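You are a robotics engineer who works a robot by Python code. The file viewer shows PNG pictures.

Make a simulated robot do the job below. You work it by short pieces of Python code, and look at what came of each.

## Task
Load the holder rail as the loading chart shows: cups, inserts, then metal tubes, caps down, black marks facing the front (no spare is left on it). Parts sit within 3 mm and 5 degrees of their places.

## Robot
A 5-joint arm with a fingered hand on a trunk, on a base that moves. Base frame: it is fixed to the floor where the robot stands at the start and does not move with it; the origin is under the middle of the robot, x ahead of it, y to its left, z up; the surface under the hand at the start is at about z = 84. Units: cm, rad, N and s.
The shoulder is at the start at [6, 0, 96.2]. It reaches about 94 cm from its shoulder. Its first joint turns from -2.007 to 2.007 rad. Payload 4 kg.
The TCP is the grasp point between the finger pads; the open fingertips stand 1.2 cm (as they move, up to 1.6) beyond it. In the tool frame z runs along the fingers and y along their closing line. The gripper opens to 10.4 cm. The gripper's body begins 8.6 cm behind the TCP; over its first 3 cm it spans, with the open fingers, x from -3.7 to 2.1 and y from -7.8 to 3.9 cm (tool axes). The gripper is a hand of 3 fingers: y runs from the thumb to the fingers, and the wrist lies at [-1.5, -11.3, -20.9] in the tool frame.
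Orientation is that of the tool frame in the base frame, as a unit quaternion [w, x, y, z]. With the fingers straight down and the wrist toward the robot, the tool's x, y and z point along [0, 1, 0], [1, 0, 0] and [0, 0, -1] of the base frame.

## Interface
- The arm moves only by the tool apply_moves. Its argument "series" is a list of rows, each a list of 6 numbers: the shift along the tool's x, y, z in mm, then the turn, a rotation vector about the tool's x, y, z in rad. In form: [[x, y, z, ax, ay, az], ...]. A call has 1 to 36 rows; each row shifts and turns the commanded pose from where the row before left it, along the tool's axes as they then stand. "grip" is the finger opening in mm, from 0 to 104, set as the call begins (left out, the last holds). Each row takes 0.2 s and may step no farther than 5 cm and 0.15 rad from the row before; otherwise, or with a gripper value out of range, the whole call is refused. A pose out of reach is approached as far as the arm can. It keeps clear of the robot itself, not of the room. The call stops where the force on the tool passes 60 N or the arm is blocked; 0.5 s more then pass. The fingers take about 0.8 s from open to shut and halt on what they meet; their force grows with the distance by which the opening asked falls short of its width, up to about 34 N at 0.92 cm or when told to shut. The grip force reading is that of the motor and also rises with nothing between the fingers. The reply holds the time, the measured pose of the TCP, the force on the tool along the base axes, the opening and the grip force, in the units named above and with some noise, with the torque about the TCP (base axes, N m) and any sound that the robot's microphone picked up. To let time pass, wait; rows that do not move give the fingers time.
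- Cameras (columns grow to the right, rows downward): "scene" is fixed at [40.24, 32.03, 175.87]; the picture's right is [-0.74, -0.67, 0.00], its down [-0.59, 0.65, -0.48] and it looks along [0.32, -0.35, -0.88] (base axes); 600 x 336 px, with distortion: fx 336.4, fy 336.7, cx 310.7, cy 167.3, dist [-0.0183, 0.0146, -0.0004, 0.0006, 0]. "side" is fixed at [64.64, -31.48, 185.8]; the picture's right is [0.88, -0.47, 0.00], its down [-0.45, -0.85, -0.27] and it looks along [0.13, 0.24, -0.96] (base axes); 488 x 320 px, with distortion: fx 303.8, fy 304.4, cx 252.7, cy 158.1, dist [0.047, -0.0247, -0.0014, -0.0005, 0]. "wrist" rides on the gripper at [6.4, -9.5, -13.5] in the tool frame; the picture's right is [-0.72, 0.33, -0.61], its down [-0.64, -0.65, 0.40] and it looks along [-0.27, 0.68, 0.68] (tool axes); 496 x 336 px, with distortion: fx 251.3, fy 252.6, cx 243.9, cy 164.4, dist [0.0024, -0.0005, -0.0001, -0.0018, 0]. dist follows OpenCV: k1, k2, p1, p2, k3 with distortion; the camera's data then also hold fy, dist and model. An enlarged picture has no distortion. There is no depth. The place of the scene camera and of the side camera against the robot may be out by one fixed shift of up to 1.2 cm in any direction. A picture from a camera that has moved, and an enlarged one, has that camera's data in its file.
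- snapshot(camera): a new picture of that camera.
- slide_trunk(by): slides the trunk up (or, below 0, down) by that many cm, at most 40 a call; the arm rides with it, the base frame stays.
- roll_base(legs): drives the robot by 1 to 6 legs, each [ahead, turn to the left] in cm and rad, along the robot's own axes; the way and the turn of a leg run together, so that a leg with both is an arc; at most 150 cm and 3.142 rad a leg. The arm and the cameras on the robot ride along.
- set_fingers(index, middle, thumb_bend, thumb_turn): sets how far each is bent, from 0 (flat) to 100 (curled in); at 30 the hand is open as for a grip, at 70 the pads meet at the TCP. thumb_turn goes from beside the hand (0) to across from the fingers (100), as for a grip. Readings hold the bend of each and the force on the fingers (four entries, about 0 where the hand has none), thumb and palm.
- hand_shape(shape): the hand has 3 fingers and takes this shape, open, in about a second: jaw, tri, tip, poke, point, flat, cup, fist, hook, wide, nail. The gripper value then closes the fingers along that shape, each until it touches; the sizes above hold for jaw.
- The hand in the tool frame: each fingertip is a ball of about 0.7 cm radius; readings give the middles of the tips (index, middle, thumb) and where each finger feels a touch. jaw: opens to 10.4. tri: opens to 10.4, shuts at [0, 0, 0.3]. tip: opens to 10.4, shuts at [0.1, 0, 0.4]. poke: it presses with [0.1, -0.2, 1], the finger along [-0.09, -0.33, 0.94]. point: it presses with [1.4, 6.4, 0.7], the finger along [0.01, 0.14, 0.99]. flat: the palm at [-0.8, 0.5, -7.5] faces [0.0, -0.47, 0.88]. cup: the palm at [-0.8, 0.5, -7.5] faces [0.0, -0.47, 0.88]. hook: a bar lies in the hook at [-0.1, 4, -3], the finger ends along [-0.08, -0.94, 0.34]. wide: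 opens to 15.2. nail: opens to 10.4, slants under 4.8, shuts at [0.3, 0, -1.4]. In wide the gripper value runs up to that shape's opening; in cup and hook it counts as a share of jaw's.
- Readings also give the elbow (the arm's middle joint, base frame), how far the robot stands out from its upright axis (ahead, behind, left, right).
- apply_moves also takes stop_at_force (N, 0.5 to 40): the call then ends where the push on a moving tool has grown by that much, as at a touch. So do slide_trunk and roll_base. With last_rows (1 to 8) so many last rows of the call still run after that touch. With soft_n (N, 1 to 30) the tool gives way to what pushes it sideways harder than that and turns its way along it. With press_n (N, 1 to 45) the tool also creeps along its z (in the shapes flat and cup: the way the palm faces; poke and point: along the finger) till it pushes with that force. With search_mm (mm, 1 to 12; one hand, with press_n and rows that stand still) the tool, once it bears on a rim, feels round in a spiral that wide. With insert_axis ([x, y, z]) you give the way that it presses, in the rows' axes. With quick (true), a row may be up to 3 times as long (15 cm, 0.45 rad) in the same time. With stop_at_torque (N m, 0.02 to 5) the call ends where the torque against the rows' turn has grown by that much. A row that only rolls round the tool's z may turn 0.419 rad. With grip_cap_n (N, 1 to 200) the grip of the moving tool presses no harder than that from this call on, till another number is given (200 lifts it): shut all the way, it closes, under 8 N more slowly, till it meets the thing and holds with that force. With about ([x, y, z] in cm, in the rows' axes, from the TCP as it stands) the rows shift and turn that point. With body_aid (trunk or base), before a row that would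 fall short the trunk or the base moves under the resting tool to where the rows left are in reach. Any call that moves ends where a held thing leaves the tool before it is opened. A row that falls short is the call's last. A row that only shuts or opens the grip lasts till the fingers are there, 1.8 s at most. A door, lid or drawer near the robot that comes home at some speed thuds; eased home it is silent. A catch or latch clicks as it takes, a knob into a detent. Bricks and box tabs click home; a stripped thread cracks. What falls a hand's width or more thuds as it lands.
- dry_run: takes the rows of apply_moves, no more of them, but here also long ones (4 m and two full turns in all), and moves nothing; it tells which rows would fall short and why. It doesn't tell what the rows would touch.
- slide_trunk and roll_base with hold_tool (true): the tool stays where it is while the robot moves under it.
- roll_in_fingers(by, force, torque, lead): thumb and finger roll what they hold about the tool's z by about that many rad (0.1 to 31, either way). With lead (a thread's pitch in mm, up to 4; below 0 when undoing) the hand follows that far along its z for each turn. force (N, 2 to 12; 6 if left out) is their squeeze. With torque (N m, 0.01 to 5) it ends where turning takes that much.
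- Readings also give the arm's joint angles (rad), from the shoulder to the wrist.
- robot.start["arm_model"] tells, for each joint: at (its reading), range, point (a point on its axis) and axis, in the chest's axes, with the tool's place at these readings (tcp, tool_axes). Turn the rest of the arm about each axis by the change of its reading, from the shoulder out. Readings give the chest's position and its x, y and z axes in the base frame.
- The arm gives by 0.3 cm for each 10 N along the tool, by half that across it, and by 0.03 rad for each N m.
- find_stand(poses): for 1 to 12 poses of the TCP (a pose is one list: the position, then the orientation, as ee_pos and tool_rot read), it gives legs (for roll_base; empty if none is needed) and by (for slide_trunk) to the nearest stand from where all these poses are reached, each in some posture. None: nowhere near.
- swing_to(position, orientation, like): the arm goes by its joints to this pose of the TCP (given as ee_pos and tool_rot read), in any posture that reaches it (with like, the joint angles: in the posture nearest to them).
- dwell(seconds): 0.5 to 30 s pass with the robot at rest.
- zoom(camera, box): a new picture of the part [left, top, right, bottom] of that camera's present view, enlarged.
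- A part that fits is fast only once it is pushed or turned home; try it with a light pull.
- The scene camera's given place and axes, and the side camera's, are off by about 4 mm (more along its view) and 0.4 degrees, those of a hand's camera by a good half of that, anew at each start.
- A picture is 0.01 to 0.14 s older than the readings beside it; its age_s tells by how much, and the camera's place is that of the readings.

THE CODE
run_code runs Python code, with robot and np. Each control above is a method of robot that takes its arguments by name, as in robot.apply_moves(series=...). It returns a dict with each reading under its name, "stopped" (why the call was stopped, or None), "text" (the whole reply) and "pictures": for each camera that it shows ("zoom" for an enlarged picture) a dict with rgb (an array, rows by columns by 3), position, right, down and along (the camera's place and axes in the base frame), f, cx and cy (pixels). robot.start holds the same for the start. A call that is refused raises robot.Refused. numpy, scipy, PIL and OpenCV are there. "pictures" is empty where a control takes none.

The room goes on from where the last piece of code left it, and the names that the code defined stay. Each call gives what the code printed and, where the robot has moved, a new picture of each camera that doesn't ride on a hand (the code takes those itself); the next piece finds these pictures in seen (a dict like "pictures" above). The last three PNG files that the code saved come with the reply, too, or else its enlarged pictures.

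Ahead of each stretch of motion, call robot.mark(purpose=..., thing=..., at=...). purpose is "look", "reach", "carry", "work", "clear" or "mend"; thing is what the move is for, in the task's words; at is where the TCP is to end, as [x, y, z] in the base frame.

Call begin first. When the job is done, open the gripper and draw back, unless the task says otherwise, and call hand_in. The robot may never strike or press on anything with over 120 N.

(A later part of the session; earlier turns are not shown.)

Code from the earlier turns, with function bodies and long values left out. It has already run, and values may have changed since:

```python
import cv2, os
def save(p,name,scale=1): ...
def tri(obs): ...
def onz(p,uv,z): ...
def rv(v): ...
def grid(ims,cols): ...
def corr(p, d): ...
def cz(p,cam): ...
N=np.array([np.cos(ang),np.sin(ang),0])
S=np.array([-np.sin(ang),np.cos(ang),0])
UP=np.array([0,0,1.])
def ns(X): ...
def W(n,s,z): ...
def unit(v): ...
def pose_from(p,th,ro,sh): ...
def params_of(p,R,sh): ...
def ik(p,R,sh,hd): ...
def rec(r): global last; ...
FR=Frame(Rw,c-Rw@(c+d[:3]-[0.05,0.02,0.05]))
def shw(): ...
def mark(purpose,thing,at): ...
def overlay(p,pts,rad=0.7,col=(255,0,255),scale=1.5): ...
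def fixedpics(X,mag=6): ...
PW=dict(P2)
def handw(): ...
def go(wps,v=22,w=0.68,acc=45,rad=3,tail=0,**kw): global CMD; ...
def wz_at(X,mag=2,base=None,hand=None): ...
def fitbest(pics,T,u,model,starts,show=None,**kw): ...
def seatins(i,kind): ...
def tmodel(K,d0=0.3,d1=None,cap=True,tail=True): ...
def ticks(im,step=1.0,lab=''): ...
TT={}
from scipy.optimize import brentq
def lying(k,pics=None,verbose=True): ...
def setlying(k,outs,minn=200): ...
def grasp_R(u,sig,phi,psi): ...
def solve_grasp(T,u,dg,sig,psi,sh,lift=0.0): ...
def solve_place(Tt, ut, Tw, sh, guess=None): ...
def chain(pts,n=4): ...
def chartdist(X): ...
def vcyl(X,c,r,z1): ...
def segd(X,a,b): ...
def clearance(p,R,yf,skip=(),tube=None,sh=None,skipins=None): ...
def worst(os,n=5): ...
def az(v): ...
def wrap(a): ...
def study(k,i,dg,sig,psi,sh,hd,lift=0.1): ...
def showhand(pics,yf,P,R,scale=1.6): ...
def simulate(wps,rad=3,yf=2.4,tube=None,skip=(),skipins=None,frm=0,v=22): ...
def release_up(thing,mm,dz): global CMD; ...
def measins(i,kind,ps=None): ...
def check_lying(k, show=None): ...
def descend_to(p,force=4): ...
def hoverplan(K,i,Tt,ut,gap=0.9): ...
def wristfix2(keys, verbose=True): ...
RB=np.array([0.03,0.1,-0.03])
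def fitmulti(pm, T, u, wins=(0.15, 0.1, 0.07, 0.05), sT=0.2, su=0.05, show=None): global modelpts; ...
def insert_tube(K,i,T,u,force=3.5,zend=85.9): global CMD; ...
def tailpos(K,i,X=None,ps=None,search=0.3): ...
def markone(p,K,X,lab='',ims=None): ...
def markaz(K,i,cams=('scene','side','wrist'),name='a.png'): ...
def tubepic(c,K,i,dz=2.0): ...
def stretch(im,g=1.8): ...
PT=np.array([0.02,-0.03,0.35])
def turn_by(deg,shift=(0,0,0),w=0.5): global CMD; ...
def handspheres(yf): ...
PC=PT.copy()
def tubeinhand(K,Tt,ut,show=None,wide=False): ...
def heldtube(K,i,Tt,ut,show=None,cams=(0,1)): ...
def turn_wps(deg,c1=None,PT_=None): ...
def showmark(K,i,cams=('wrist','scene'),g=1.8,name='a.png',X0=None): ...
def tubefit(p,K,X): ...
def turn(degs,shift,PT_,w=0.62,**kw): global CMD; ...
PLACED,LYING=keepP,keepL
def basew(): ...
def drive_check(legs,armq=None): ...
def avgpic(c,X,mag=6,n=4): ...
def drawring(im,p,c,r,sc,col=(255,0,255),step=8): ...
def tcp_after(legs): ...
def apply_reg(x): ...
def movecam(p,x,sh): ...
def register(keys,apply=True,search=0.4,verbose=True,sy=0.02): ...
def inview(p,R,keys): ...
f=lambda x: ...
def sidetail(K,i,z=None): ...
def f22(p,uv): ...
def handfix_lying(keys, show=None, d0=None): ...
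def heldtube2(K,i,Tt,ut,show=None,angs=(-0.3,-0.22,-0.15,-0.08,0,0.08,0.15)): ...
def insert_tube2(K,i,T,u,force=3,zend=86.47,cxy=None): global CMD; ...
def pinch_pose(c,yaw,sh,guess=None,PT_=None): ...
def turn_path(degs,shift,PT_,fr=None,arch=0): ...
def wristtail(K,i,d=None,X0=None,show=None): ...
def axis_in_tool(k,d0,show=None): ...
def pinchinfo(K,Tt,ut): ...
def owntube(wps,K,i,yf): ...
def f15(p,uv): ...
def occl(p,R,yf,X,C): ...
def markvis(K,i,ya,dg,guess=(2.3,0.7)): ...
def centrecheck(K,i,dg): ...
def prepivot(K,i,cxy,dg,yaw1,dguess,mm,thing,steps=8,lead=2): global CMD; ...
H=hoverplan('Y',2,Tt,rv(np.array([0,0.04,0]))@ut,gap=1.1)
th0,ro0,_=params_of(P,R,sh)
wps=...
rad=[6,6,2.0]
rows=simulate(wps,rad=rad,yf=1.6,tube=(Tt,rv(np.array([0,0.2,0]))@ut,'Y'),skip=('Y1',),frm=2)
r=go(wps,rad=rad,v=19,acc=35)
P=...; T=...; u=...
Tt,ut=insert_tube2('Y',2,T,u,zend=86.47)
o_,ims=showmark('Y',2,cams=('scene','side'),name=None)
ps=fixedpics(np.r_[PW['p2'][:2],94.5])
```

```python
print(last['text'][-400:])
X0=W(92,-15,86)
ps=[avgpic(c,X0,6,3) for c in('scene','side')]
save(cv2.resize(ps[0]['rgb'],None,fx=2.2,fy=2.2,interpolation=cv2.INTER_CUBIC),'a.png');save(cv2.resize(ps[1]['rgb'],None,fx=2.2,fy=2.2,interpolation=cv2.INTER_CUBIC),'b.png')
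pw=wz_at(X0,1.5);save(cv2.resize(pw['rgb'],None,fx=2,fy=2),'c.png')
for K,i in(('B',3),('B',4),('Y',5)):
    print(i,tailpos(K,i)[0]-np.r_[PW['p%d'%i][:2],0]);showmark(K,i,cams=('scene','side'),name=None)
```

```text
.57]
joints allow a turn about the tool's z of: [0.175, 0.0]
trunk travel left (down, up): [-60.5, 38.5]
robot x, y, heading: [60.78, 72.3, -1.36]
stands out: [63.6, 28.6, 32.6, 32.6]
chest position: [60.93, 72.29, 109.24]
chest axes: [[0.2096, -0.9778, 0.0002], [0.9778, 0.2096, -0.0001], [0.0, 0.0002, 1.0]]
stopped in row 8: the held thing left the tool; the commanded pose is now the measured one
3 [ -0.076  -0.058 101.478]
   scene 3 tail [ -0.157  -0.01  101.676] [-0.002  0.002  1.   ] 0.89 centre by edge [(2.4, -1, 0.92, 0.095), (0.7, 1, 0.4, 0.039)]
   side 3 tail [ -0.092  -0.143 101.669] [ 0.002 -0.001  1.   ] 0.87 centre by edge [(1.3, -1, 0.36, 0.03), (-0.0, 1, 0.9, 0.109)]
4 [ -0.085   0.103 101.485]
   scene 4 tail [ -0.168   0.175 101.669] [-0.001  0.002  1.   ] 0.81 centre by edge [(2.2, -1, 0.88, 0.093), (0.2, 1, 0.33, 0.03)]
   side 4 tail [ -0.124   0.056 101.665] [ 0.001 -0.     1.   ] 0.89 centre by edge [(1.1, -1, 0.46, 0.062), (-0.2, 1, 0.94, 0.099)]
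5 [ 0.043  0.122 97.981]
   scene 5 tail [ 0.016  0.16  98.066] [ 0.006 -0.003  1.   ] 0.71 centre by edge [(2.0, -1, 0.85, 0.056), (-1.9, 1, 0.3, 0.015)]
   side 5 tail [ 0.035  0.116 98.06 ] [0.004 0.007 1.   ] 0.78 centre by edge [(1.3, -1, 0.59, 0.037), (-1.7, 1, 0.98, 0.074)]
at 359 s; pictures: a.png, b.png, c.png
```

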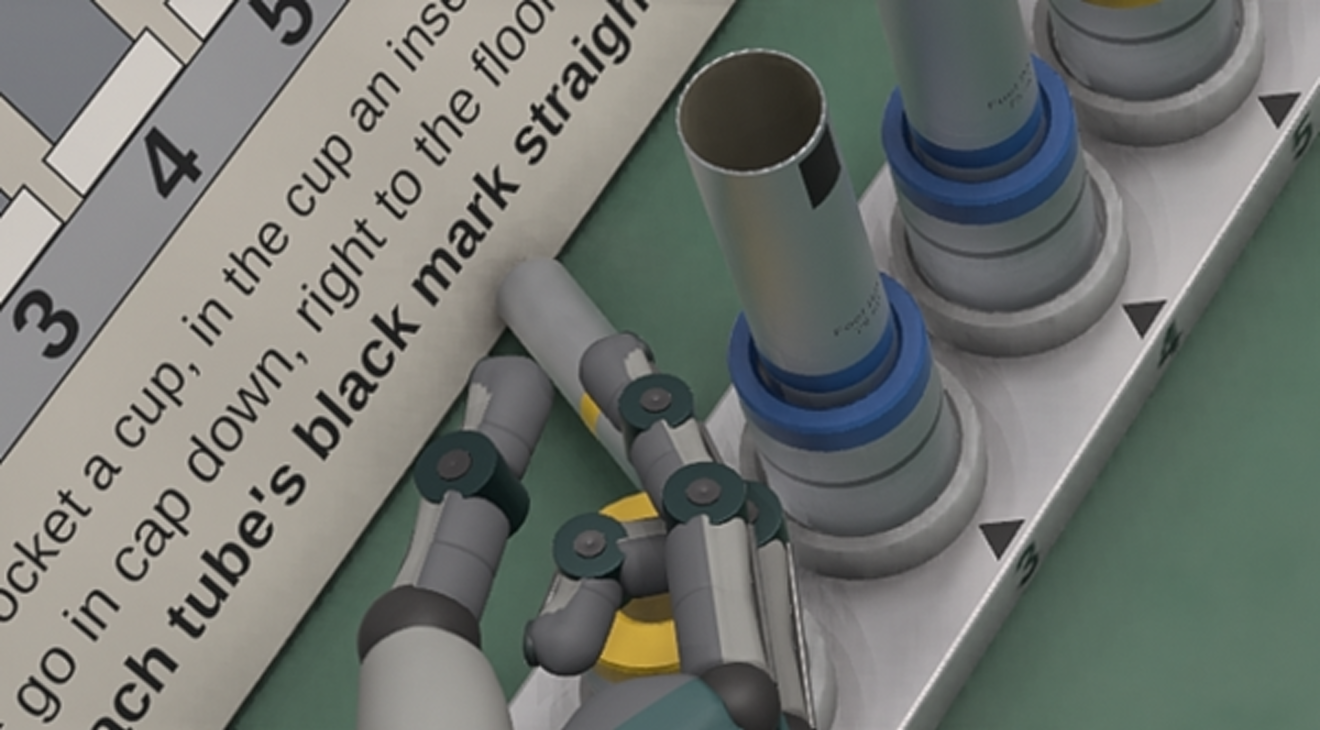

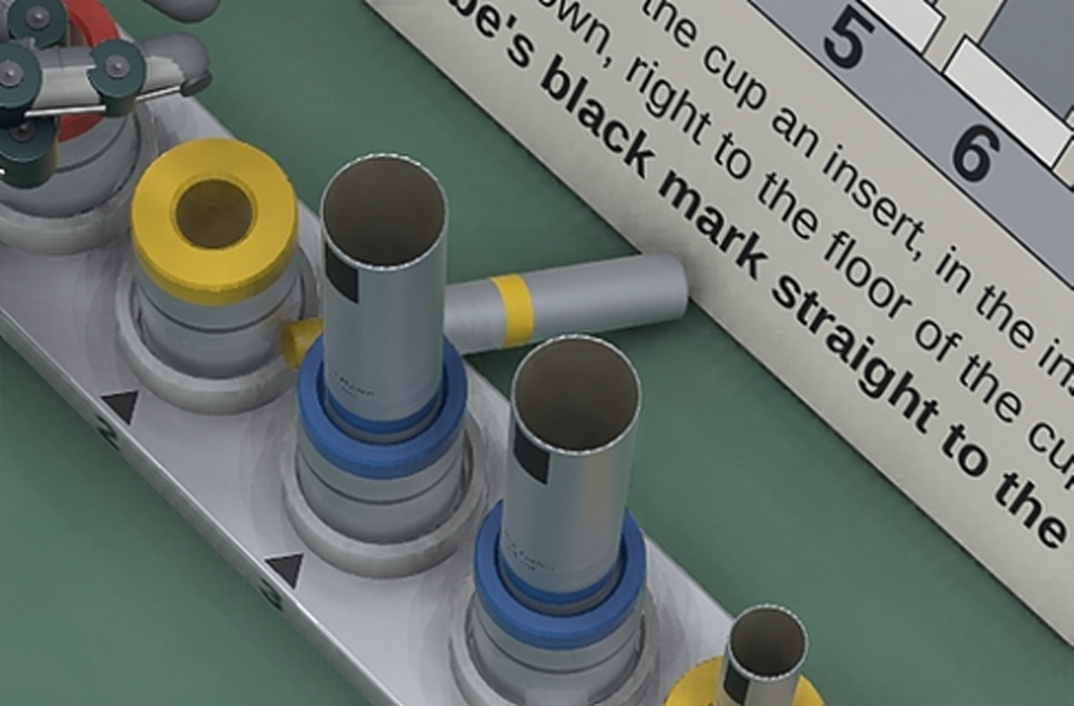

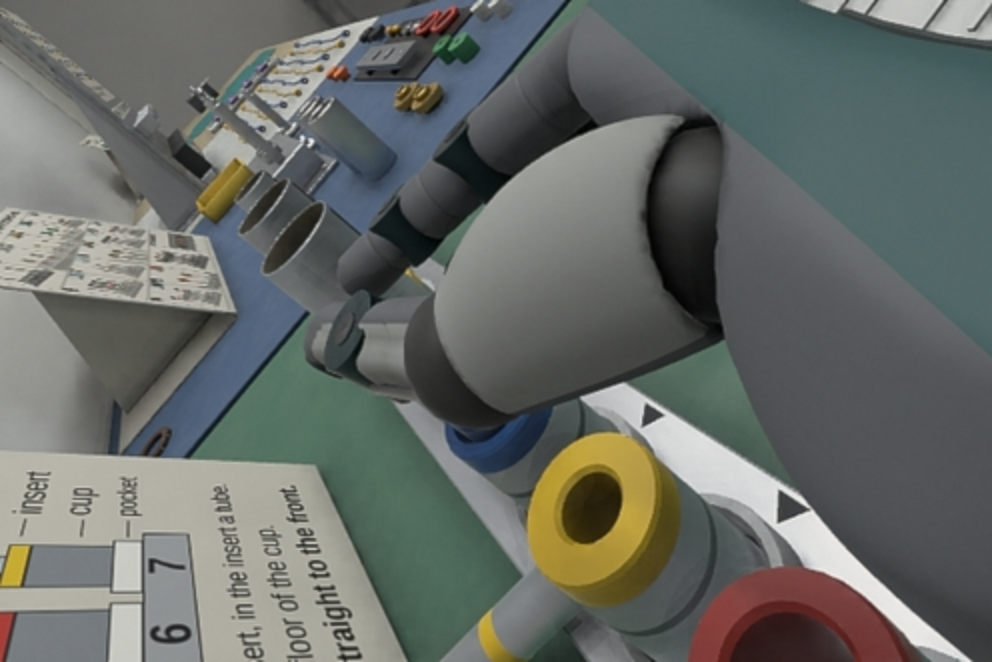

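```python
Xt,e=tri([f22(ps[0],(527,287)),f22(ps[1],(681,283))]);Xb,e2=tri([f22(ps[0],(610,398)),f22(ps[1],(513,312))]);print(ns(Xt),e,ns(Xb),e2)
Xc=onz(*f22(ps[1],(290,345)),87.9);print(ns(Xc),np.linalg.norm(Xc-Xt))
dW=wristfix2(['i2','i1'])[0];pw2=corr(wz_at(W(91,-12,86.5),1.6),np.r_[dW,0,0,0])
m=tmodel('Y',d0=0.2,tail=True);best=None
for dz in(-0.4,0,0.4):
  for dz2 in(-0.4,0,0.4):
    o=fitmulti([(ps[0],m),(ps[1],m),(pw2,m)],Xt+dz*UP,unit(Xt+dz*UP-Xc-dz2*UP),wins=(0.3,0.2,0.1,0.06,0.05),sT=0.3,su=0.06)
    if best is None or sum(o[2])>sum(best[2]): best=o
sv=[];T,u,n_=fitmulti([(ps[0],m),(ps[1],m),(pw2,m)],best[0],best[1],wins=(0.05,),show=sv)
print('tail',ns(T),'cap',ns(T-11.6*u),'az',az(u),'elev',np.degrees(np.arcsin(u[2])),n_)
save(grid(sv,2),'a.png')
```

```text
[ 96.861 -15.836  84.868] 0.0010251854946999113 [ 92.509 -13.659  86.222] 0.1691252152762658
[ 86.658 -10.844  87.9  ] 11.756273518639759
   ring i2 [-0.148  0.007 -0.108] [211]
tail [ 96.606 -15.741  85.055] cap [ 86.522 -10.832  88.019] az -25.96073152901572 elev -14.801693698814285 [199, 214, 128]
at 359 s; pictures: a.png
```

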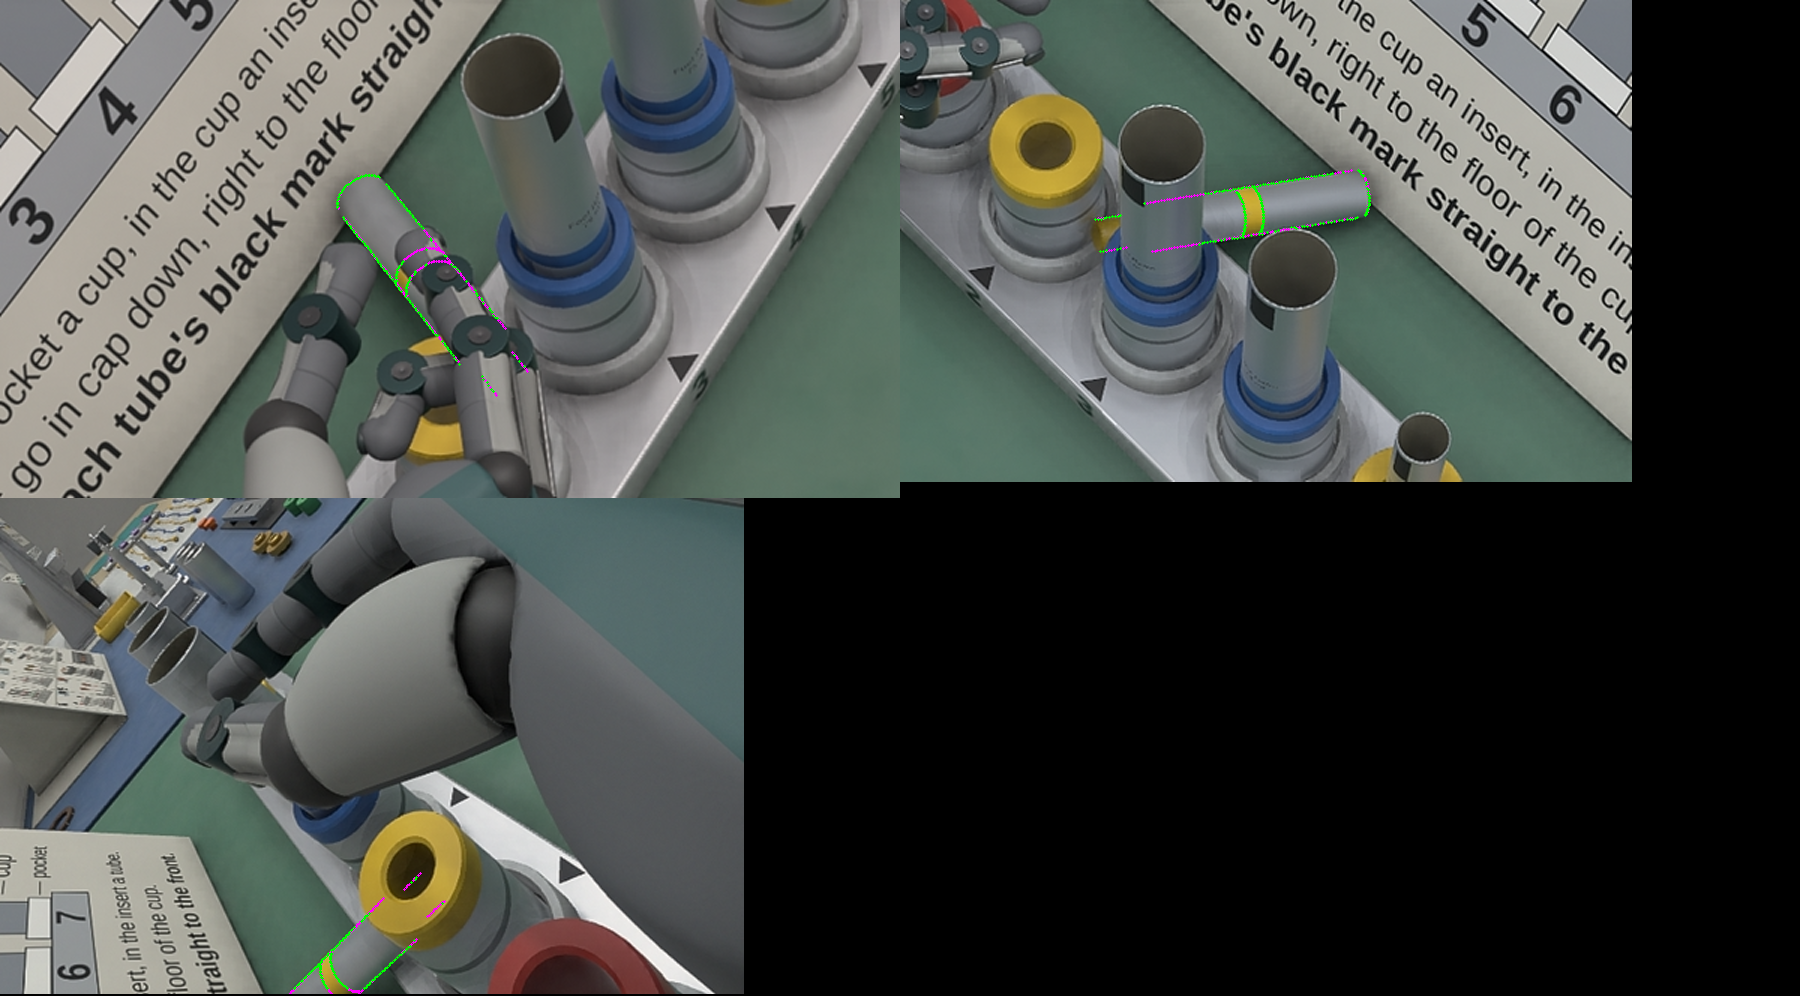

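```python
TT['Y1']=dict(T=T.copy(),u=u.copy());LYING.append('Y1');Tf,uf=T.copy(),u.copy()
def grasp_R(u,sig,phi,psi):
    ut=np.array([sig*np.cos(phi),0,-np.sin(phi)]); yt=np.array([0,1.,0]); zt=np.cross(ut,yt)
    h=sig*unit(np.cross(-UP,u));v=unit(UP-(UP@u)*u); yw=np.cos(psi)*h-np.sin(psi)*v
    return np.array([u,yw,np.cross(u,yw)]).T@np.array([ut,yt,zt]),ut
def solve_grasp(T,u,dg,sig,psi,sh,lift=0.0):
    def f(phi):
        R,ut=grasp_R(u,sig,phi,psi); p=T-dg*u+lift*UP-R@PC; return params_of(p,R,sh)[2]
    g=np.radians(np.arange(-80,81,5)); v=[f(x) for x in g]; sol=[brentq(f,g[i],g[i+1]) for i in range(len(g)-1) if v[i]*v[i+1]<0]
    if not sol: return None
    phi=min(sol,key=abs); R,ut=grasp_R(u,sig,phi,psi); p=T-dg*u+lift*UP-R@PC; th,ro,_=params_of(p,R,sh)
    return dict(p=p,R=R,th=th,ro=ro,phi=phi,ut=ut,Tt=R.T@(T-p))
sh,hd=shw()
for dg in(2.2,3.0,3.8,4.6):
    for psi in(-30,-15,0,15,30,45):
        G=solve_grasp(Tf,uf,dg,1,np.radians(psi),sh)
        if G is None: continue
        c=clearance(G['p'],G['R'],2.2,skip=('Y1',),sh=sh)
        try:
            Pl=solve_place(G['Tt'],G['ut'],np.r_[PW['p2'][:2],98.05],sh);pc=worst([clearance(Pl['p'],Pl['R'],2,skip=('Y1',),sh=sh)],2);pj=ik(Pl['p'],Pl['R'],sh,hd)[0]
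        except Exception: pc=pj=None
        print(dg,psi,'phi',np.degrees(G['phi']).round(0),np.round([G['th'],G['ro']],2),ik(G['p'],G['R'],sh,hd)[1],worst([c],4),'| place',pc)
```

```text
2.2 -30 phi -49.0 [1.88 0.5 ] 44.2 {'ins1': -2.99, 'ins2': -1.46, 'table': -0.2, 'ins3': 0.42} | place {'table': -10.7, 'ins1': -3.65}
2.2 -15 phi -49.0 [2.09 0.66] 45.3 {'ins2': -1.02, 'ins1': -0.73, 'ins3': -0.61, 'tube3': -0.17} | place {'table': -10.68, 'ins1': -3.64}
2.2 0 phi -45.0 [2.33 0.78] 48.1 {'tube3': -1.42, 'ins3': -1.12, 'ins2': 0.13, 'table': 0.85} | place {'table': -9.93, 'ins1': -3.5}
2.2 15 phi -38.0 [2.61 0.84] 53.1 {'tube3': -1.79, 'ins3': -1.01, 'table': 0.31, 'chart': 1.23} | place {'table': -8.05, 'ins1': -3.01}
2.2 30 phi -27.0 [2.94 0.83] 60.5 {'tube3': -1.47, 'ins3': -0.27, 'table': -0.22, 'ins4': -0.12} | place {'table': -4.61, 'ins1': -1.91}
2.2 45 phi -12.0 [3.29 0.75] 69.2 {'ins4': -1.28, 'table': -0.67, 'tube4': -0.63, 'tube3': 1.01} | place {'ins1': -0.24, 'table': 0.24}
3.0 -30 phi -48.0 [1.88 0.49] 43.7 {'ins1': -2.88, 'ins2': -1.64, 'table': 0.0, 'ins3': 0.11} | place {'table': -11.33, 'ins1': -3.69}
3.0 -15 phi -48.0 [2.1  0.64] 44.9 {'ins3': -1.01, 'ins2': -0.97, 'ins1': -0.51, 'tube3': -0.42} | place {'table': -11.3, 'ins1': -3.69}
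3.0 0 phi -45.0 [2.34 0.76] 47.7 {'tube3': -1.72, 'ins3': -1.38, 'ins2': 0.09, 'table': 1.05} | place {'table': -10.56, 'ins1': -3.61}
3.0 15 phi -38.0 [2.62 0.82] 52.8 {'tube3': -2.45, 'ins3': -1.4, 'table': 0.52, 'ins4': 1.66} | place {'table': -8.71, 'ins1': -3.08}
3.0 30 phi -26.0 [2.94 0.82] 60.2 {'tube3': -1.94, 'ins3': -0.64, 'ins4': -0.13, 'tube4': -0.06} | place {'table': -5.34, 'ins1': -2.51}
3.0 45 phi -12.0 [3.29 0.74] 68.7 {'ins4': -1.88, 'tube4': -1.27, 'table': -0.46, 'tube3': 0.25} | place {'ins1': -0.92, 'table': -0.61}
3.8 -30 phi -47.0 [1.89 0.48] 43.2 {'ins1': -2.65, 'ins2': -1.6, 'ins3': -0.21, 'table': 0.21} | place {'table': -11.96, 'ins1': -3.71}
3.8 -15 phi -47.0 [2.1  0.63] 44.5 {'ins3': -1.25, 'ins2': -0.82, 'tube3': -0.65, 'ins1': -0.25} | place {'table': -11.93, 'ins1': -3.71}
3.8 0 phi -44.0 [2.34 0.75] 47.4 {'tube3': -1.9, 'ins3': -1.87, 'ins2': 0.06, 'table': 1.26} | place {'table': -11.19, 'ins1': -3.74}
3.8 15 phi -37.0 [2.62 0.81] 52.5 {'tube3': -3.09, 'ins3': -1.62, 'table': 0.72, 'ins4': 1.43} | place {'table': -9.36, 'ins1': -3.56}
3.8 30 phi -26.0 [2.95 0.81] 59.8 {'tube3': -2.43, 'ins3': -0.82, 'tube4': -0.1, 'ins4': -0.03} | place {'table': -6.08, 'ins1': -2.69}
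3.8 45 phi -13.0 [3.29 0.74] 68.2 {'ins4': -2.24, 'tube4': -1.82, 'tube3': -0.49, 'table': -0.26} | place {'ins1': -1.65, 'table': -1.47}
4.6 -30 phi -46.0 [1.89 0.47] 42.8 {'ins1': -2.36, 'ins2': -1.39, 'ins3': -0.57, 'tube3': 0.08} | place {'table': -12.58, 'ins1': -3.73}
4.6 -15 phi -46.0 [2.11 0.62] 44.1 {'ins3': -1.48, 'tube3': -0.89, 'ins2': -0.62, 'ins1': 0.0} | place {'table': -12.55, 'ins1': -3.73}
4.6 0 phi -43.0 [2.35 0.73] 47.0 {'ins3': -2.02, 'tube3': -1.94, 'ins2': 0.14, 'table': 1.46} | place {'table': -11.81, 'ins1': -3.74}
4.6 15 phi -37.0 [2.63 0.8 ] 52.2 {'tube3': -3.63, 'ins3': -2.1, 'table': 0.92, 'ins4': 1.23} | place {'table': -10.02, 'ins1': -3.62}
4.6 30 phi -26.0 [2.95 0.79] 59.4 {'tube3': -2.81, 'ins3': -0.99, 'ins4': -0.06, 'tube4': -0.02} | place {'table': -6.81, 'ins1': -3.1}
4.6 45 phi -13.0 [3.29 0.73] 67.8 {'tube4': -2.22, 'ins4': -2.2, 'tube3': -1.18, 'table': -0.06} | place {'table': -2.32, 'ins1': -2.03}
at 359 s; pictures: none, as the robot has not moved
```

```python
def predicted(azd,elev=-15.5):
    a=np.radians(azd);e=np.radians(elev);u=np.cos(e)*(np.cos(a)*N+np.sin(a)*S)+np.sin(e)*UP
    n_=96.5;T=W(n_,-11.52+(n_-87.2)*np.tan(a),85.02);return T,u
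for azd in(0,6,12,18):
    T_,u_=predicted(azd)
    for dg in(2.6,):
        for psi in(-10,0,10,20):
            G=solve_grasp(T_,u_,dg,1,np.radians(psi),sh)
            c=clearance(G['p'],G['R'],2.2,skip=('Y1',),sh=sh)
            Pl=solve_place(G['Tt'],G['ut'],np.r_[PW['p2'][:2],98.05],sh);pc=worst([clearance(Pl['p'],Pl['R'],2,skip=('Y1',),sh=sh)],2)
            print(azd,dg,psi,'phi',np.degrees(G['phi']).round(0),np.round([G['th'],G['ro']],2),ns(G['p']).round(1),worst([c],4),'| place',pc,ik(Pl['p'],Pl['R'],sh,hd)[0])
for ya in(-80,-88,-96):
    o=pinch_pose(Tf-2.8*uf,ya,sh,None,PT);R_=pose_from(*o,sh);print(ya,np.round(o[1:],2),worst([clearance(o[0]+dz*UP,R_,2.7,sh=sh) for dz in(0,3,6,10,14)],6))
print(PW['i2']-PW['p2']);measins(2,'y')
```

```text
0 2.6 -10 phi -22.0 [2.32 0.14] [ 93.9 -11.5  86.1] {'table': 0.6, 'ins2': 2.2, 'tube3': 2.34, 'ins3': 2.36} | place {'table': -3.47, 'ins1': -1.67} [-0.003  1.085  2.094 -1.91   1.808]
0 2.6 0 phi -23.0 [2.49 0.2 ] [ 93.9 -11.5  86.1] {'table': 0.95, 'tube3': 1.49, 'ins3': 1.95, 'chart': 2.46} | place {'table': -3.69, 'ins1': -1.71} [-0.003  1.092  2.087 -1.919  1.815]
0 2.6 10 phi -23.0 [2.65 0.25] [ 93.9 -11.6  86.1] {'table': 0.58, 'tube3': 0.99, 'ins3': 1.57, 'chart': 2.46} | place {'table': -3.72, 'ins1': -1.71} [-0.003  1.093  2.086 -1.92   1.816]
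0 2.6 20 phi -22.0 [2.82 0.3 ] [ 93.9 -11.7  86. ] {'table': 0.22, 'tube3': 0.77, 'ins3': 1.16, 'chart': 2.46} | place {'table': -3.56, 'ins1': -1.69} [-0.003  1.088  2.091 -1.914  1.811]
6 2.6 -10 phi -17.0 [2.33 0.03] [ 94.  -10.8  86.1] {'table': 0.6, 'chart': 2.37, 'ins1': 2.38, 'ins2': 2.71} | place {'table': -1.76, 'ins1': -1.17} [-0.001  1.031  2.146 -1.839  1.751]
6 2.6 0 phi -18.0 [2.49 0.08] [ 94.  -10.8  86.1] {'table': 0.95, 'chart': 2.27, 'tube3': 2.5, 'ins2': 2.81} | place {'table': -2.27, 'ins1': -1.35} [-0.001  1.047  2.131 -1.861  1.767]
6 2.6 10 phi -19.0 [2.66 0.13] [ 94.  -10.9  86.1] {'table': 0.58, 'tube3': 1.92, 'chart': 2.22, 'ins3': 2.35} | place {'table': -2.62, 'ins1': -1.46} [-0.002  1.058  2.12  -1.876  1.779]
6 2.6 20 phi -20.0 [2.83 0.18] [ 94.  -10.9  86. ] {'table': 0.22, 'tube3': 1.55, 'ins3': 1.83, 'chart': 2.21} | place {'table': -2.81, 'ins1': -1.52} [-0.002  1.064  2.115 -1.884  1.785]
12 2.6 -10 phi -12.0 [ 2.33 -0.09] [ 94.  -10.   86.1] {'table': 0.6, 'chart': 2.12, 'ins1': 2.19, 'ins2': 3.25} | place {'ins1': -0.53, 'table': -0.02} [ 0.001  0.975  2.192 -1.762  1.697]
12 2.6 0 phi -14.0 [ 2.5  -0.04] [ 94.  -10.1  86.1] {'table': 0.94, 'chart': 2.02, 'ins2': 3.13, 'ins1': 3.15} | place {'table': -0.85, 'ins1': -0.84} [ 0.     1.002  2.171 -1.799  1.722]
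12 2.6 10 phi -16.0 [2.66 0.02] [ 94.  -10.2  86.1] {'table': 0.57, 'chart': 1.95, 'tube3': 2.93, 'ins2': 3.11} | place {'table': -1.54, 'ins1': -1.09} [-0.001  1.024  2.152 -1.83   1.744]
12 2.6 20 phi -18.0 [2.83 0.07] [ 94.  -10.2  86. ] {'table': 0.21, 'chart': 1.9, 'tube3': 2.28, 'ins3': 2.6} | place {'table': -2.08, 'ins1': -1.29} [-0.001  1.041  2.136 -1.853  1.761]
18 2.6 -10 phi -7.0 [ 2.32 -0.21] [94.1 -9.2 86.1] {'table': 0.6, 'chart': 1.86, 'ins1': 2.05, 'ins2': 3.77} | place {'ins1': 0.14, 'ins2': 1.56} [ 0.003  0.916  2.234 -1.676  1.644]
18 2.6 0 phi -10.0 [ 2.49 -0.15] [94.1 -9.3 86.1] {'table': 0.94, 'chart': 1.75, 'ins1': 2.92, 'ins2': 3.55} | place {'ins1': -0.3, 'table': 0.6} [ 0.002  0.955  2.207 -1.733  1.678]
18 2.6 10 phi -13.0 [ 2.66 -0.1 ] [94.1 -9.4 86.1] {'table': 0.57, 'chart': 1.63, 'ins2': 3.38, 'ins1': 4.0} | place {'ins1': -0.69, 'table': -0.45} [ 0.001  0.989  2.181 -1.781  1.71 ]
18 2.6 20 phi -16.0 [ 2.83 -0.04] [94.1 -9.4 86. ] {'table': 0.21, 'chart': 1.5, 'tube3': 3.14, 'ins2': 3.41} | place {'table': -1.37, 'ins1': -1.03} [-0.     1.018  2.157 -1.822  1.738]
-80 [ 2.5  -0.01] {'Y1': 0.43, 'table': 1.0, 'chart': 2.02, 'tube3': 2.16, 'ins2': 2.71, 'ins3': 3.25}
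-88 [2.49 0.15] {'Y1': 0.61, 'table': 1.01, 'tube3': 1.27, 'ins3': 2.3, 'chart': 2.34, 'ins2': 2.6}
-96 [2.47 0.32] {'tube3': 0.32, 'Y1': 0.76, 'table': 1.01, 'ins3': 1.32, 'chart': 2.13, 'ins2': 2.43}
[0.11  0.03  4.845]
insert 2 y [array([0.122, 0.024])]
at 359 s; pictures: 1381_zoom.png, 1382_zoom.png
```

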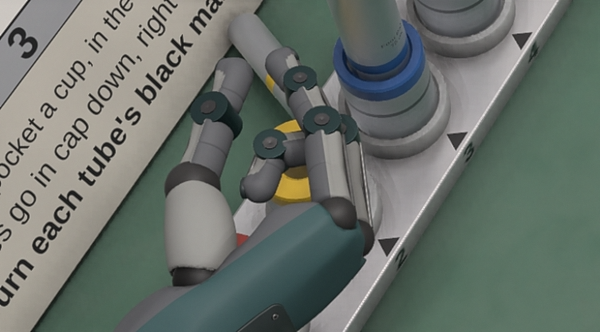

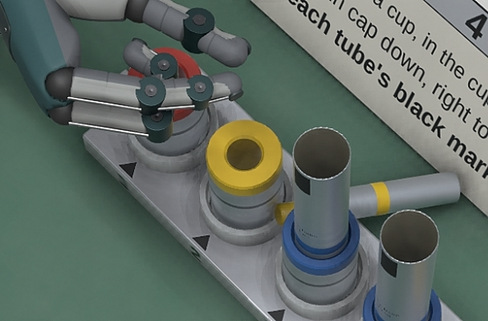

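```python
P,R=handw();th0,ro0,_=params_of(P,R,sh);dpre=np.array([-0.1,0.0,0.0])
c0=Tf-3.0*uf;oS=pinch_pose(c0-dpre,-83,sh,None,PT);print(ns(oS[0]),oS[1:])
wps=[(P+5*UP+2.0*S,th0+0.15,ro0-0.15),(W(92.5,-9.5,107),2.4,0.35),(oS[0]+13*UP+0.8*N,oS[1],oS[2]),(oS[0]+3.0*UP,oS[1],oS[2])]
rad=[3,4,4]
rows=simulate(wps,rad=rad,yf=2.65);print(robot.dry_run(series=rows)['text'][:60])
ims=showhand([cz(seen['scene'],'scene'),cz(seen['side'],'side')],2.65,oS[0],pose_from(*oS,sh),scale=2);save(ims[0],'a.png');save(ims[1],'b.png')
```

```text
[ 94.068 -14.532  86.171] (np.float64(2.495173968430576), np.float64(0.05117122096879412))
rows 19 max step 38.4 0.134 {'Y1': 1.66, 'tube3': 1.77, 'ins3': 3.61, 'chart': 3.74, 'ins2': 3.82, 'table': 4.05}
every row is in reach
fingertips at the last pose, as now be
at 359 s; pictures: scene, side, a.png, b.png
```

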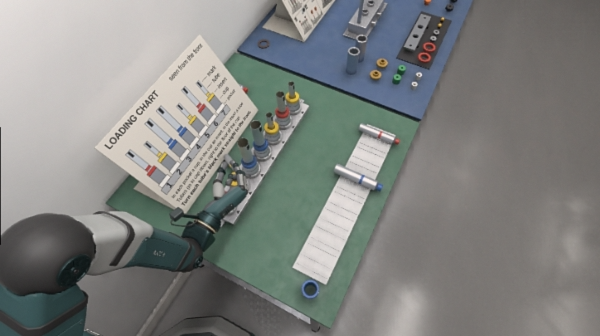

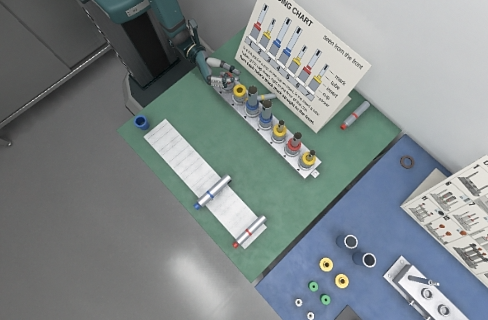

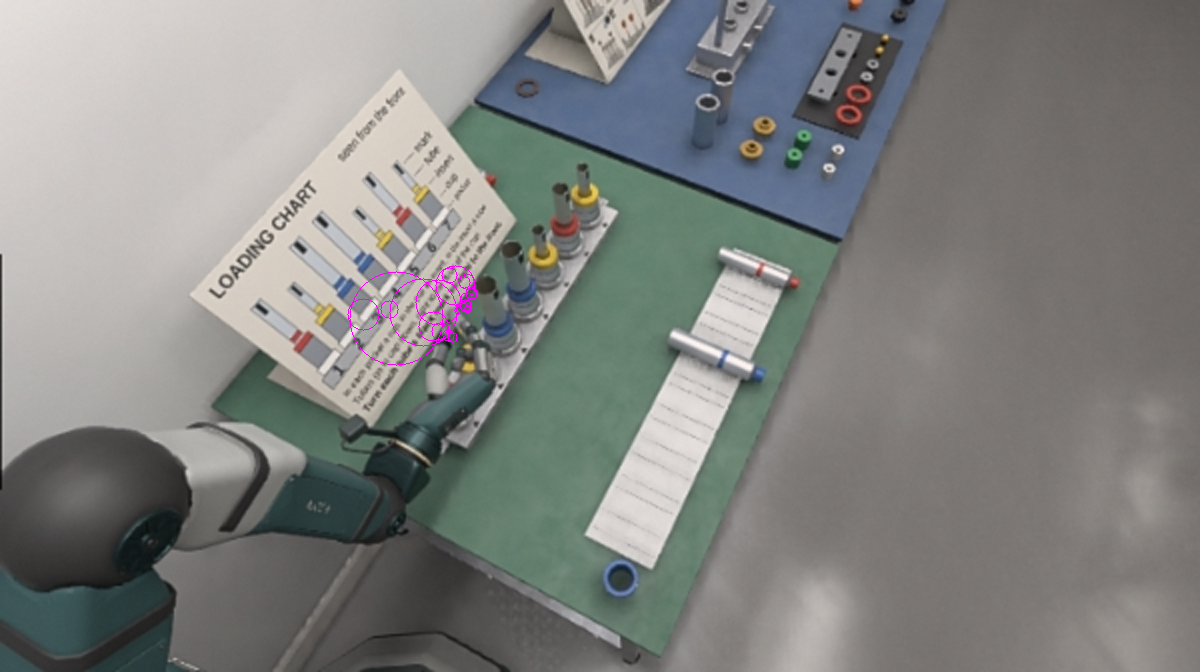

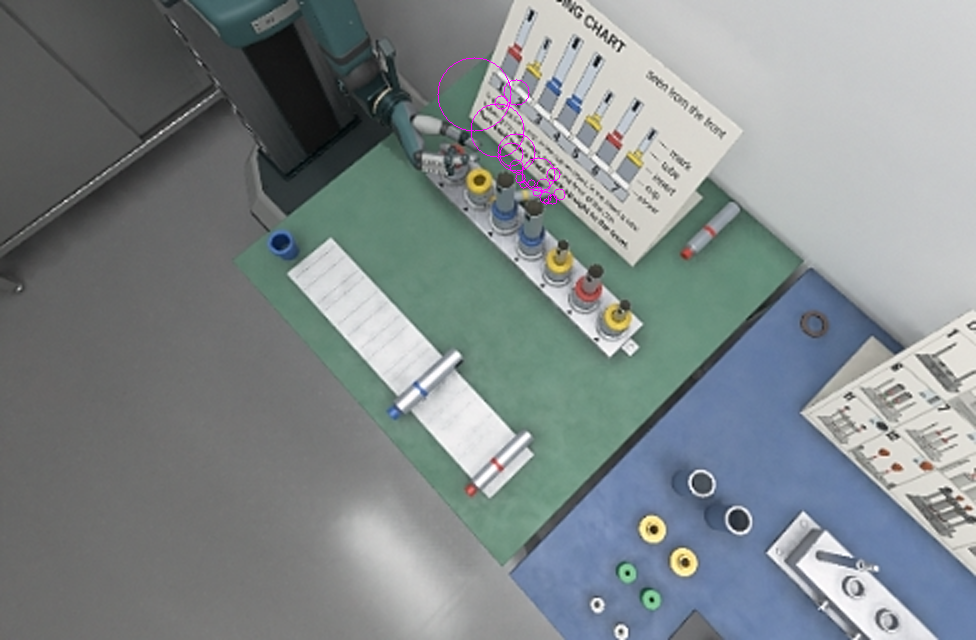

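```python
mark('mend','fallen yellow tube',oS[0])
r=go(wps,rad=rad,v=16,w=0.6,grip=38)
d,nv=wristfix2(['i2','i1','i3']);print('shift by rims',d,nv,'meas-cmd',FR.w(last['ee_pos'])-handw()[0]-RB)
pw=corr(wz_at(Tf-4*uf,1.4),np.r_[d,0,0,0]);sv=[]
T2,u2,n_=fitbest([pw],Tf,uf,tmodel('Y',d0=0.2),[np.zeros(3),0.2*S,-0.2*S],wins=(0.25,0.15,0.08,0.05),su=0.02,sT=0.2,show=sv);print(T2-Tf,u2-uf,n_)
P,R=handw();tp=np.array([P+d+R@np.array(t) for t in last['fingertips']])[[0,2]]
ps=fixedpics(P+6*UP,3.5)
save(grid([overlay(p,list(tp)+[P+R@np.array([6.4,-9.6,-14])],rad=0.7,scale=1.5) for p in ps]+sv,2),'a.png')
```

```text
t 364.0 world [94.574 11.071 89.296] F [-0.3, 0.9, -0.6] T [0.03, -0.01, 0.01] w 3.77 gf 0.2 ff [0.0, 0.0, 0.0, 0.0, 0.0, 0.0] stop None chestz 109.24
   > joints allow a turn about the tool's z of: [0.0, 0.0]
   ring i3 [ 0.162 -0.169  0.056] [142]
shift by rims [-0.174  0.269  0.1  ] 1 meas-cmd [-0.017  0.109  0.156]
[-0.023  0.192  0.142] [0.002 0.003 0.004] [199]
at 364 s; pictures: scene, side, a.png
```

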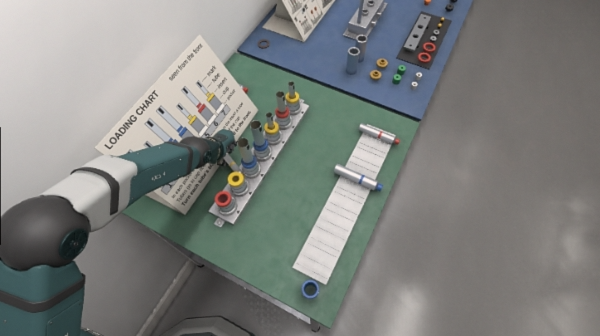

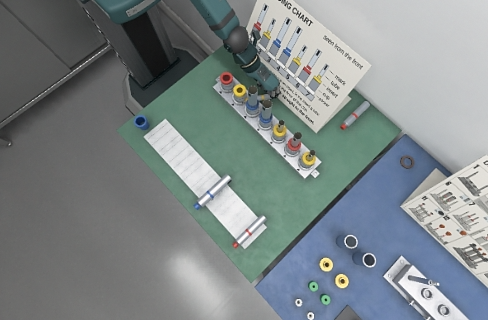

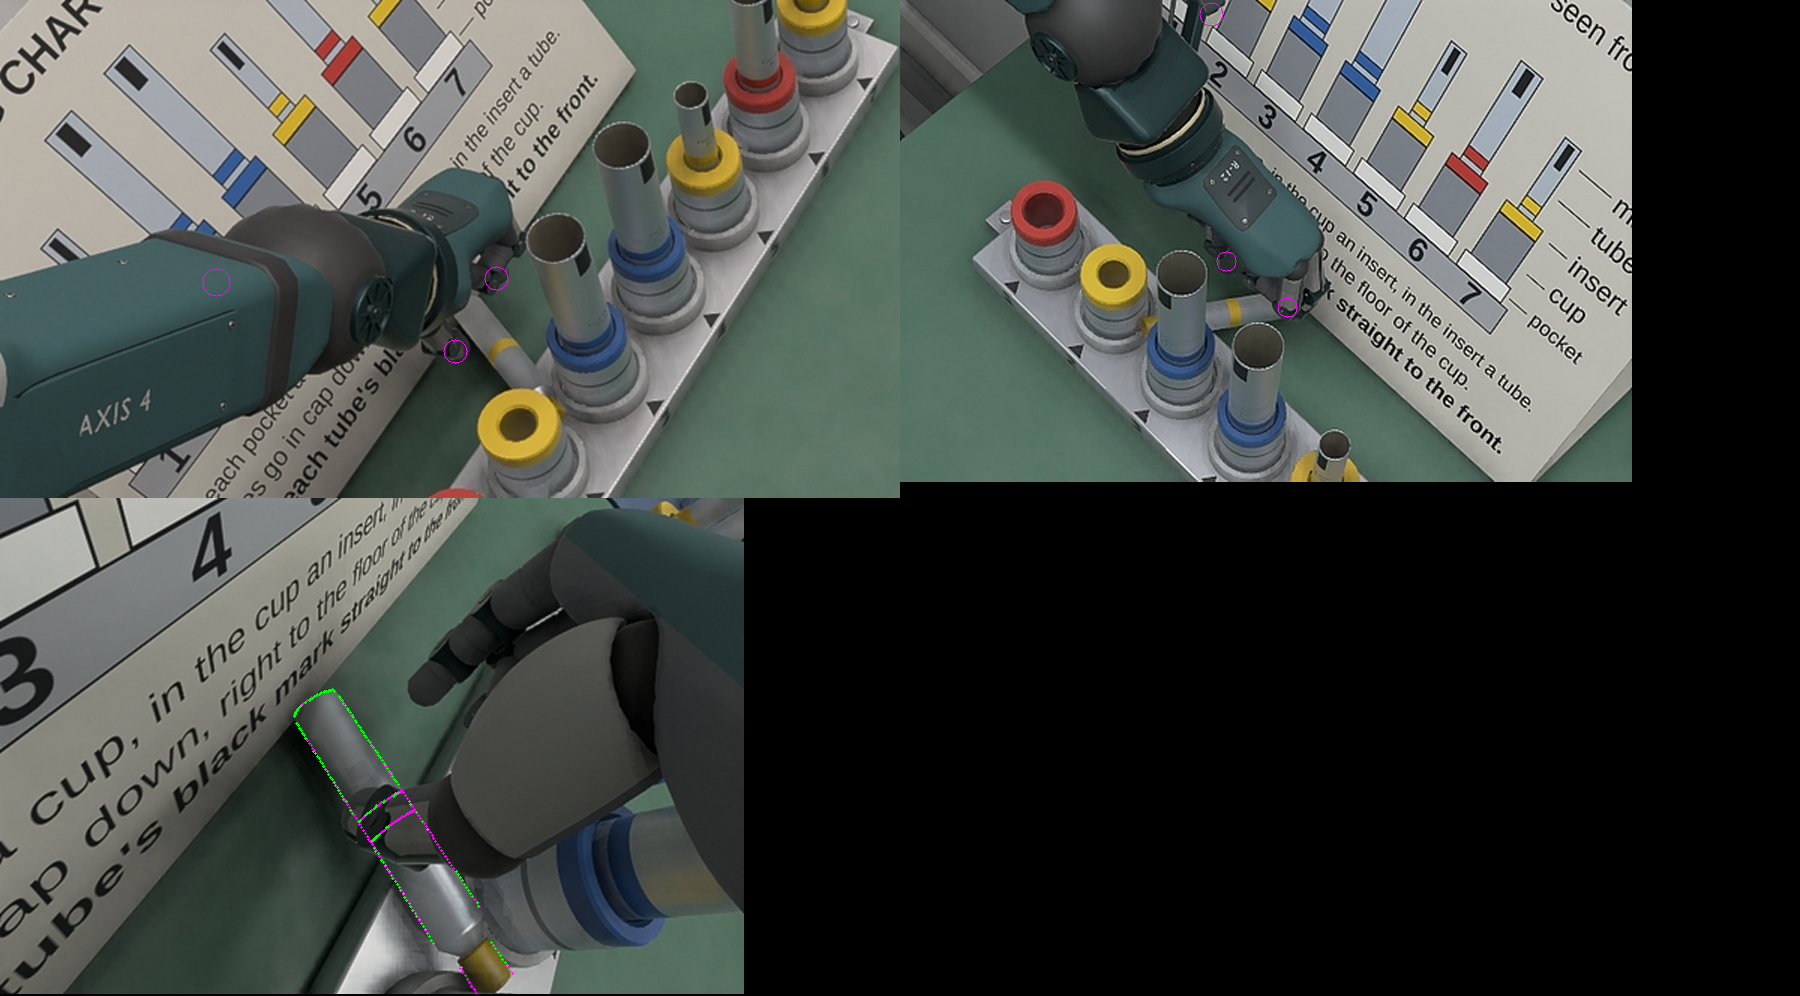

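```python
dH=np.array([-0.15,0.1,0.0])
T_,u_=predicted(12);G=solve_grasp(T_,u_,2.9,1,np.radians(-5),sh,-0.1);print(ns(G['p']),G['th'],G['ro'])
oS=pinch_pose(c0-dH-0.1*UP,-83,sh,None,PT)
wps=[oS,(G['p']-dH+0.15*S,G['th'],G['ro'])]
rows=simulate(wps,rad=0.3,yf=2.65,skip=('Y1',),v=2.5)
r=go([oS],v=2.5,stop_at_force=2.0)
if not r['stopped']:
    r=go(wps[1:],v=2.5,stop_at_force=2.0,grip=31)
P,R=handw();ps=fixedpics(W(91.5,-11,86.5));pw=corr(wz_at(W(92,-11,86.3),1.4),np.r_[dH,0,0,0])
save(grid([cv2.resize(p['rgb'],None,fx=1.5,fy=1.5) for p in ps+[pw]],2),'a.png')
```

```text
[ 93.763 -10.126  86.047] 2.410433207872401 -0.06933759358643789
rows 16 max step 4.7 0.017 {'table': 0.73, 'tube3': 1.76, 'chart': 2.14, 'ins2': 2.39, 'ins1': 2.51, 'ins3': 2.83}
t 365.8 world [94.613 10.813 86.116] F [0.9, -1.1, 0.9] T [0.0, 0.04, -0.03] w 3.77 gf 0.0 ff [0.0, 0.1, 0.1, 0.0, 0.0, 0.0] stop None chestz 109.24
   > joints allow a turn about the tool's z of: [0.0, 0.0]
t 368.3 world [93.309 14.901 86.206] F [0.3, -0.8, -0.1] T [0.02, -0.02, 0.04] w 3.29 gf 0.1 ff [0.1, 0.1, 0.0, 0.0, 0.0, 0.1] stop None chestz 109.24
   > joints allow a turn about the tool's z of: [0.0, 0.0]
at 368 s; pictures: scene, side, a.png
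```

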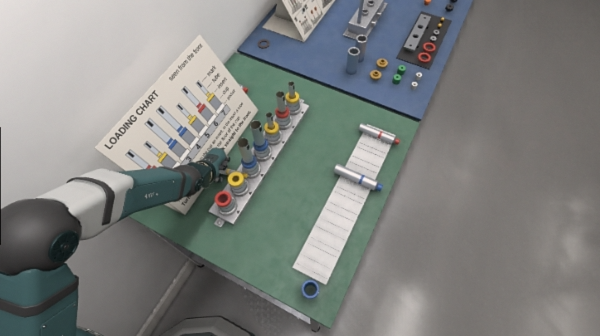

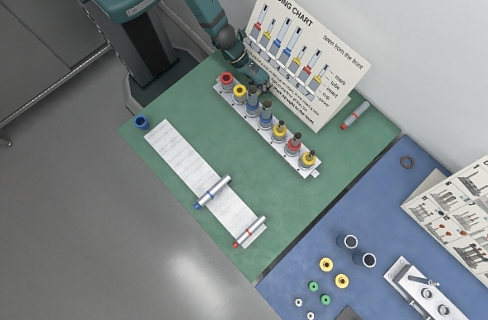

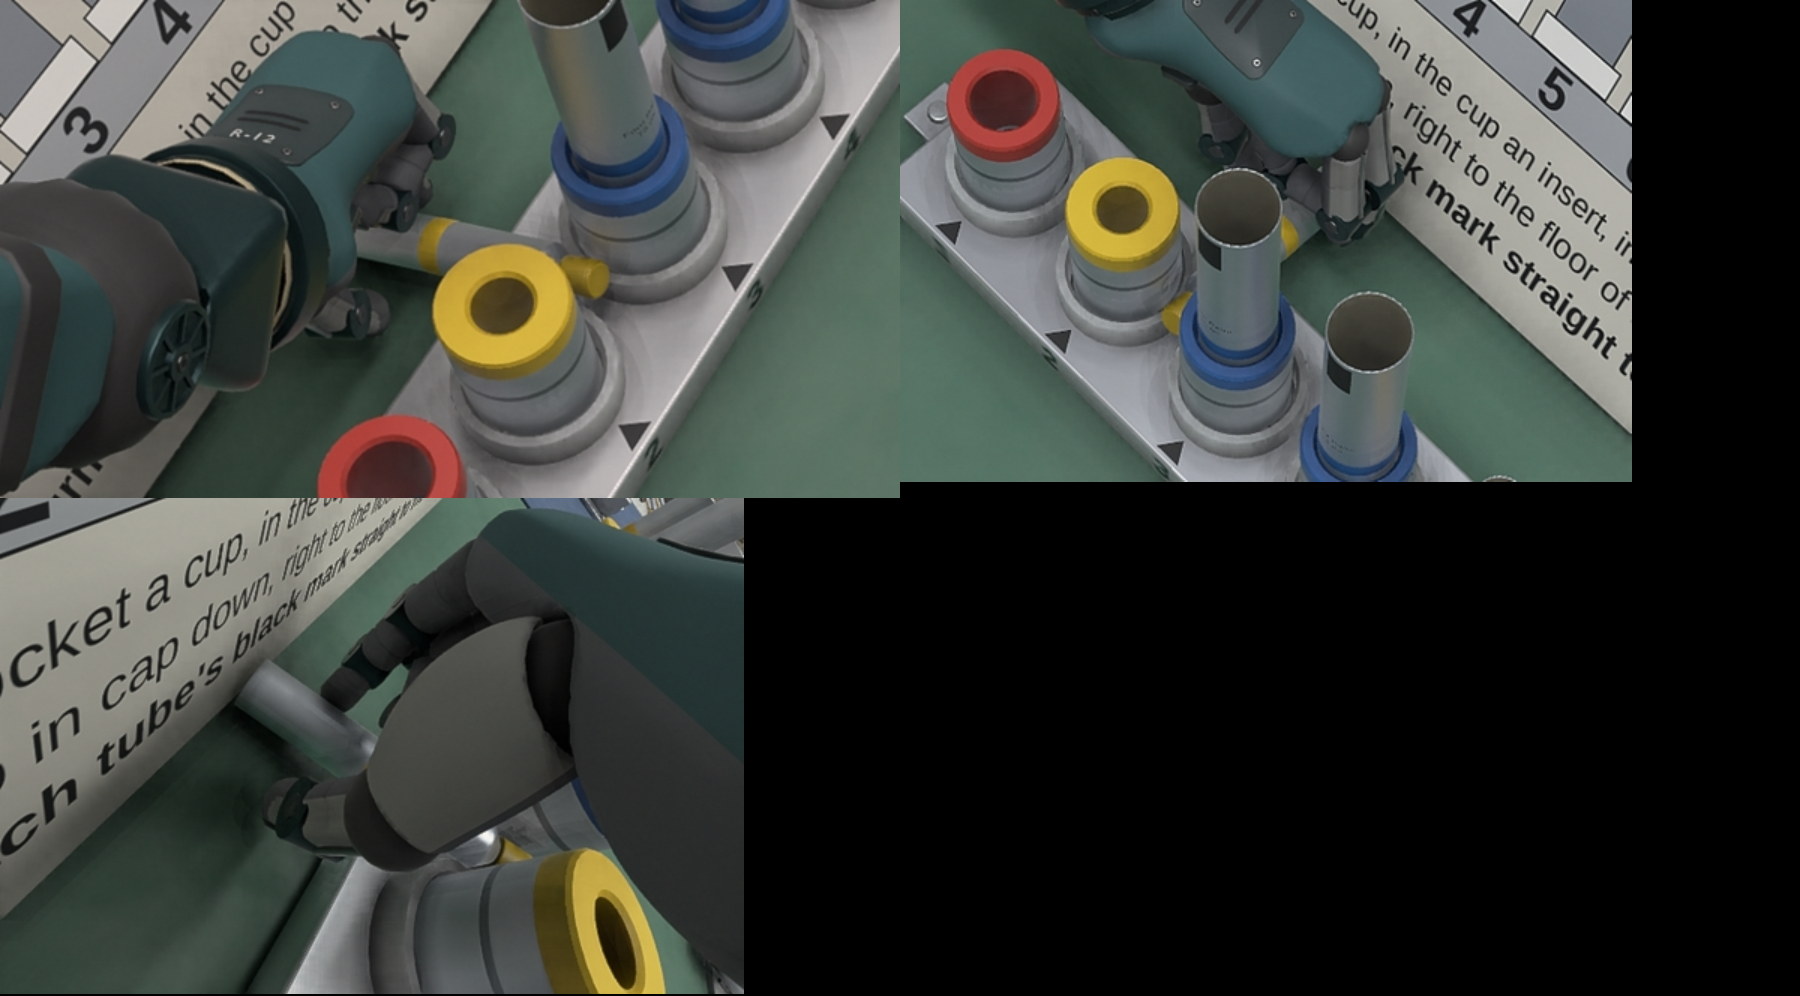

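```python
d,nv=wristfix2(['i2','i1']);print('shift by rims',d,nv,'meas-cmd',FR.w(last['ee_pos'])-handw()[0]-RB)
Xc,e=tri([f15(ps[0],(598,279)),f15(ps[1],(272,322))]);print('cap end',ns(Xc),e)
ps=[avgpic(c,W(90,-11,87),6,3) for c in('scene','side')]
pw=corr(wz_at(W(93,-10.6,86),1.5),np.r_[d,0,0,0])
mw=[('sil',0.15,4.6,0.95),('ring',0,0.95,0,'near')];mf=[('sil',3.5,9.4,0.95),('ring',4.72,0.95,0,'near'),('ring',5.52,0.95,0,'near'),('sil',10.4,11.5,0.64),('ring',11.6,0.6,0,'all')]
res=[]
for azd in(4,7,10):
    for el in(-14,-17):
        T_,u_=predicted(azd,el);o=fitmulti([(pw,mw),(ps[0],mf),(ps[1],mf)],T_,u_,wins=(0.3,0.2,0.1,0.06,0.05),sT=0.3,su=0.06);res.append(o);print(ns(o[0]),az(o[1]).round(1),np.degrees(np.arcsin(o[1][2])).round(1),o[2])
o=max(res,key=lambda o:sum(o[2]));sv=[];T,u,n_=fitmulti([(pw,mw),(ps[0],mf),(ps[1],mf)],o[0],o[1],wins=(0.05,),show=sv)
P,R=handw();Tt0=R.T@(T-P-d);ut0=R.T@u;print('cap',ns(T-11.6*u));pinchinfo('Y',Tt0,ut0)
tp=np.array([P+d+R@np.array(t) for t in last['fingertips']])[[0,2]]
save(grid(sv+[overlay(ps[0],tp,rad=0.75,scale=1.5)],2),'a.png')
```

```text
ring i2 [ 0.146 -0.217  0.171] [165]
shift by rims [-0.08  -0.075  0.022] 1 meas-cmd [ 0.066 -0.275  0.19 ]
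cap end [ 85.799 -11.657  88.305] 0.021251442488035073
[ 96.437 -10.516  85.149] 6.9 -14.6 [90, 141, 147]
[ 96.799 -10.59   84.852] 5.3 -17.5 [104, 240, 163]
[ 96.463 -10.491  85.17 ] 7.1 -14.4 [96, 135, 145]
[ 96.8   -10.587  84.855] 5.3 -17.4 [104, 240, 162]
[96.422 -9.687 85.432] 11.3 -13.1 [73, 107, 120]
[ 96.795 -10.578  84.84 ] 5.4 -17.5 [94, 241, 161]
cap [ 85.781 -11.614  88.336]
Tt [2.889 1.011 1.173] ut [0.958 0.109 0.266] axis pt [-0.057  0.674  0.353] off across -0.024 ball line [0.011 1.    0.028] dg 3.08
at 368 s; pictures: a.png
```

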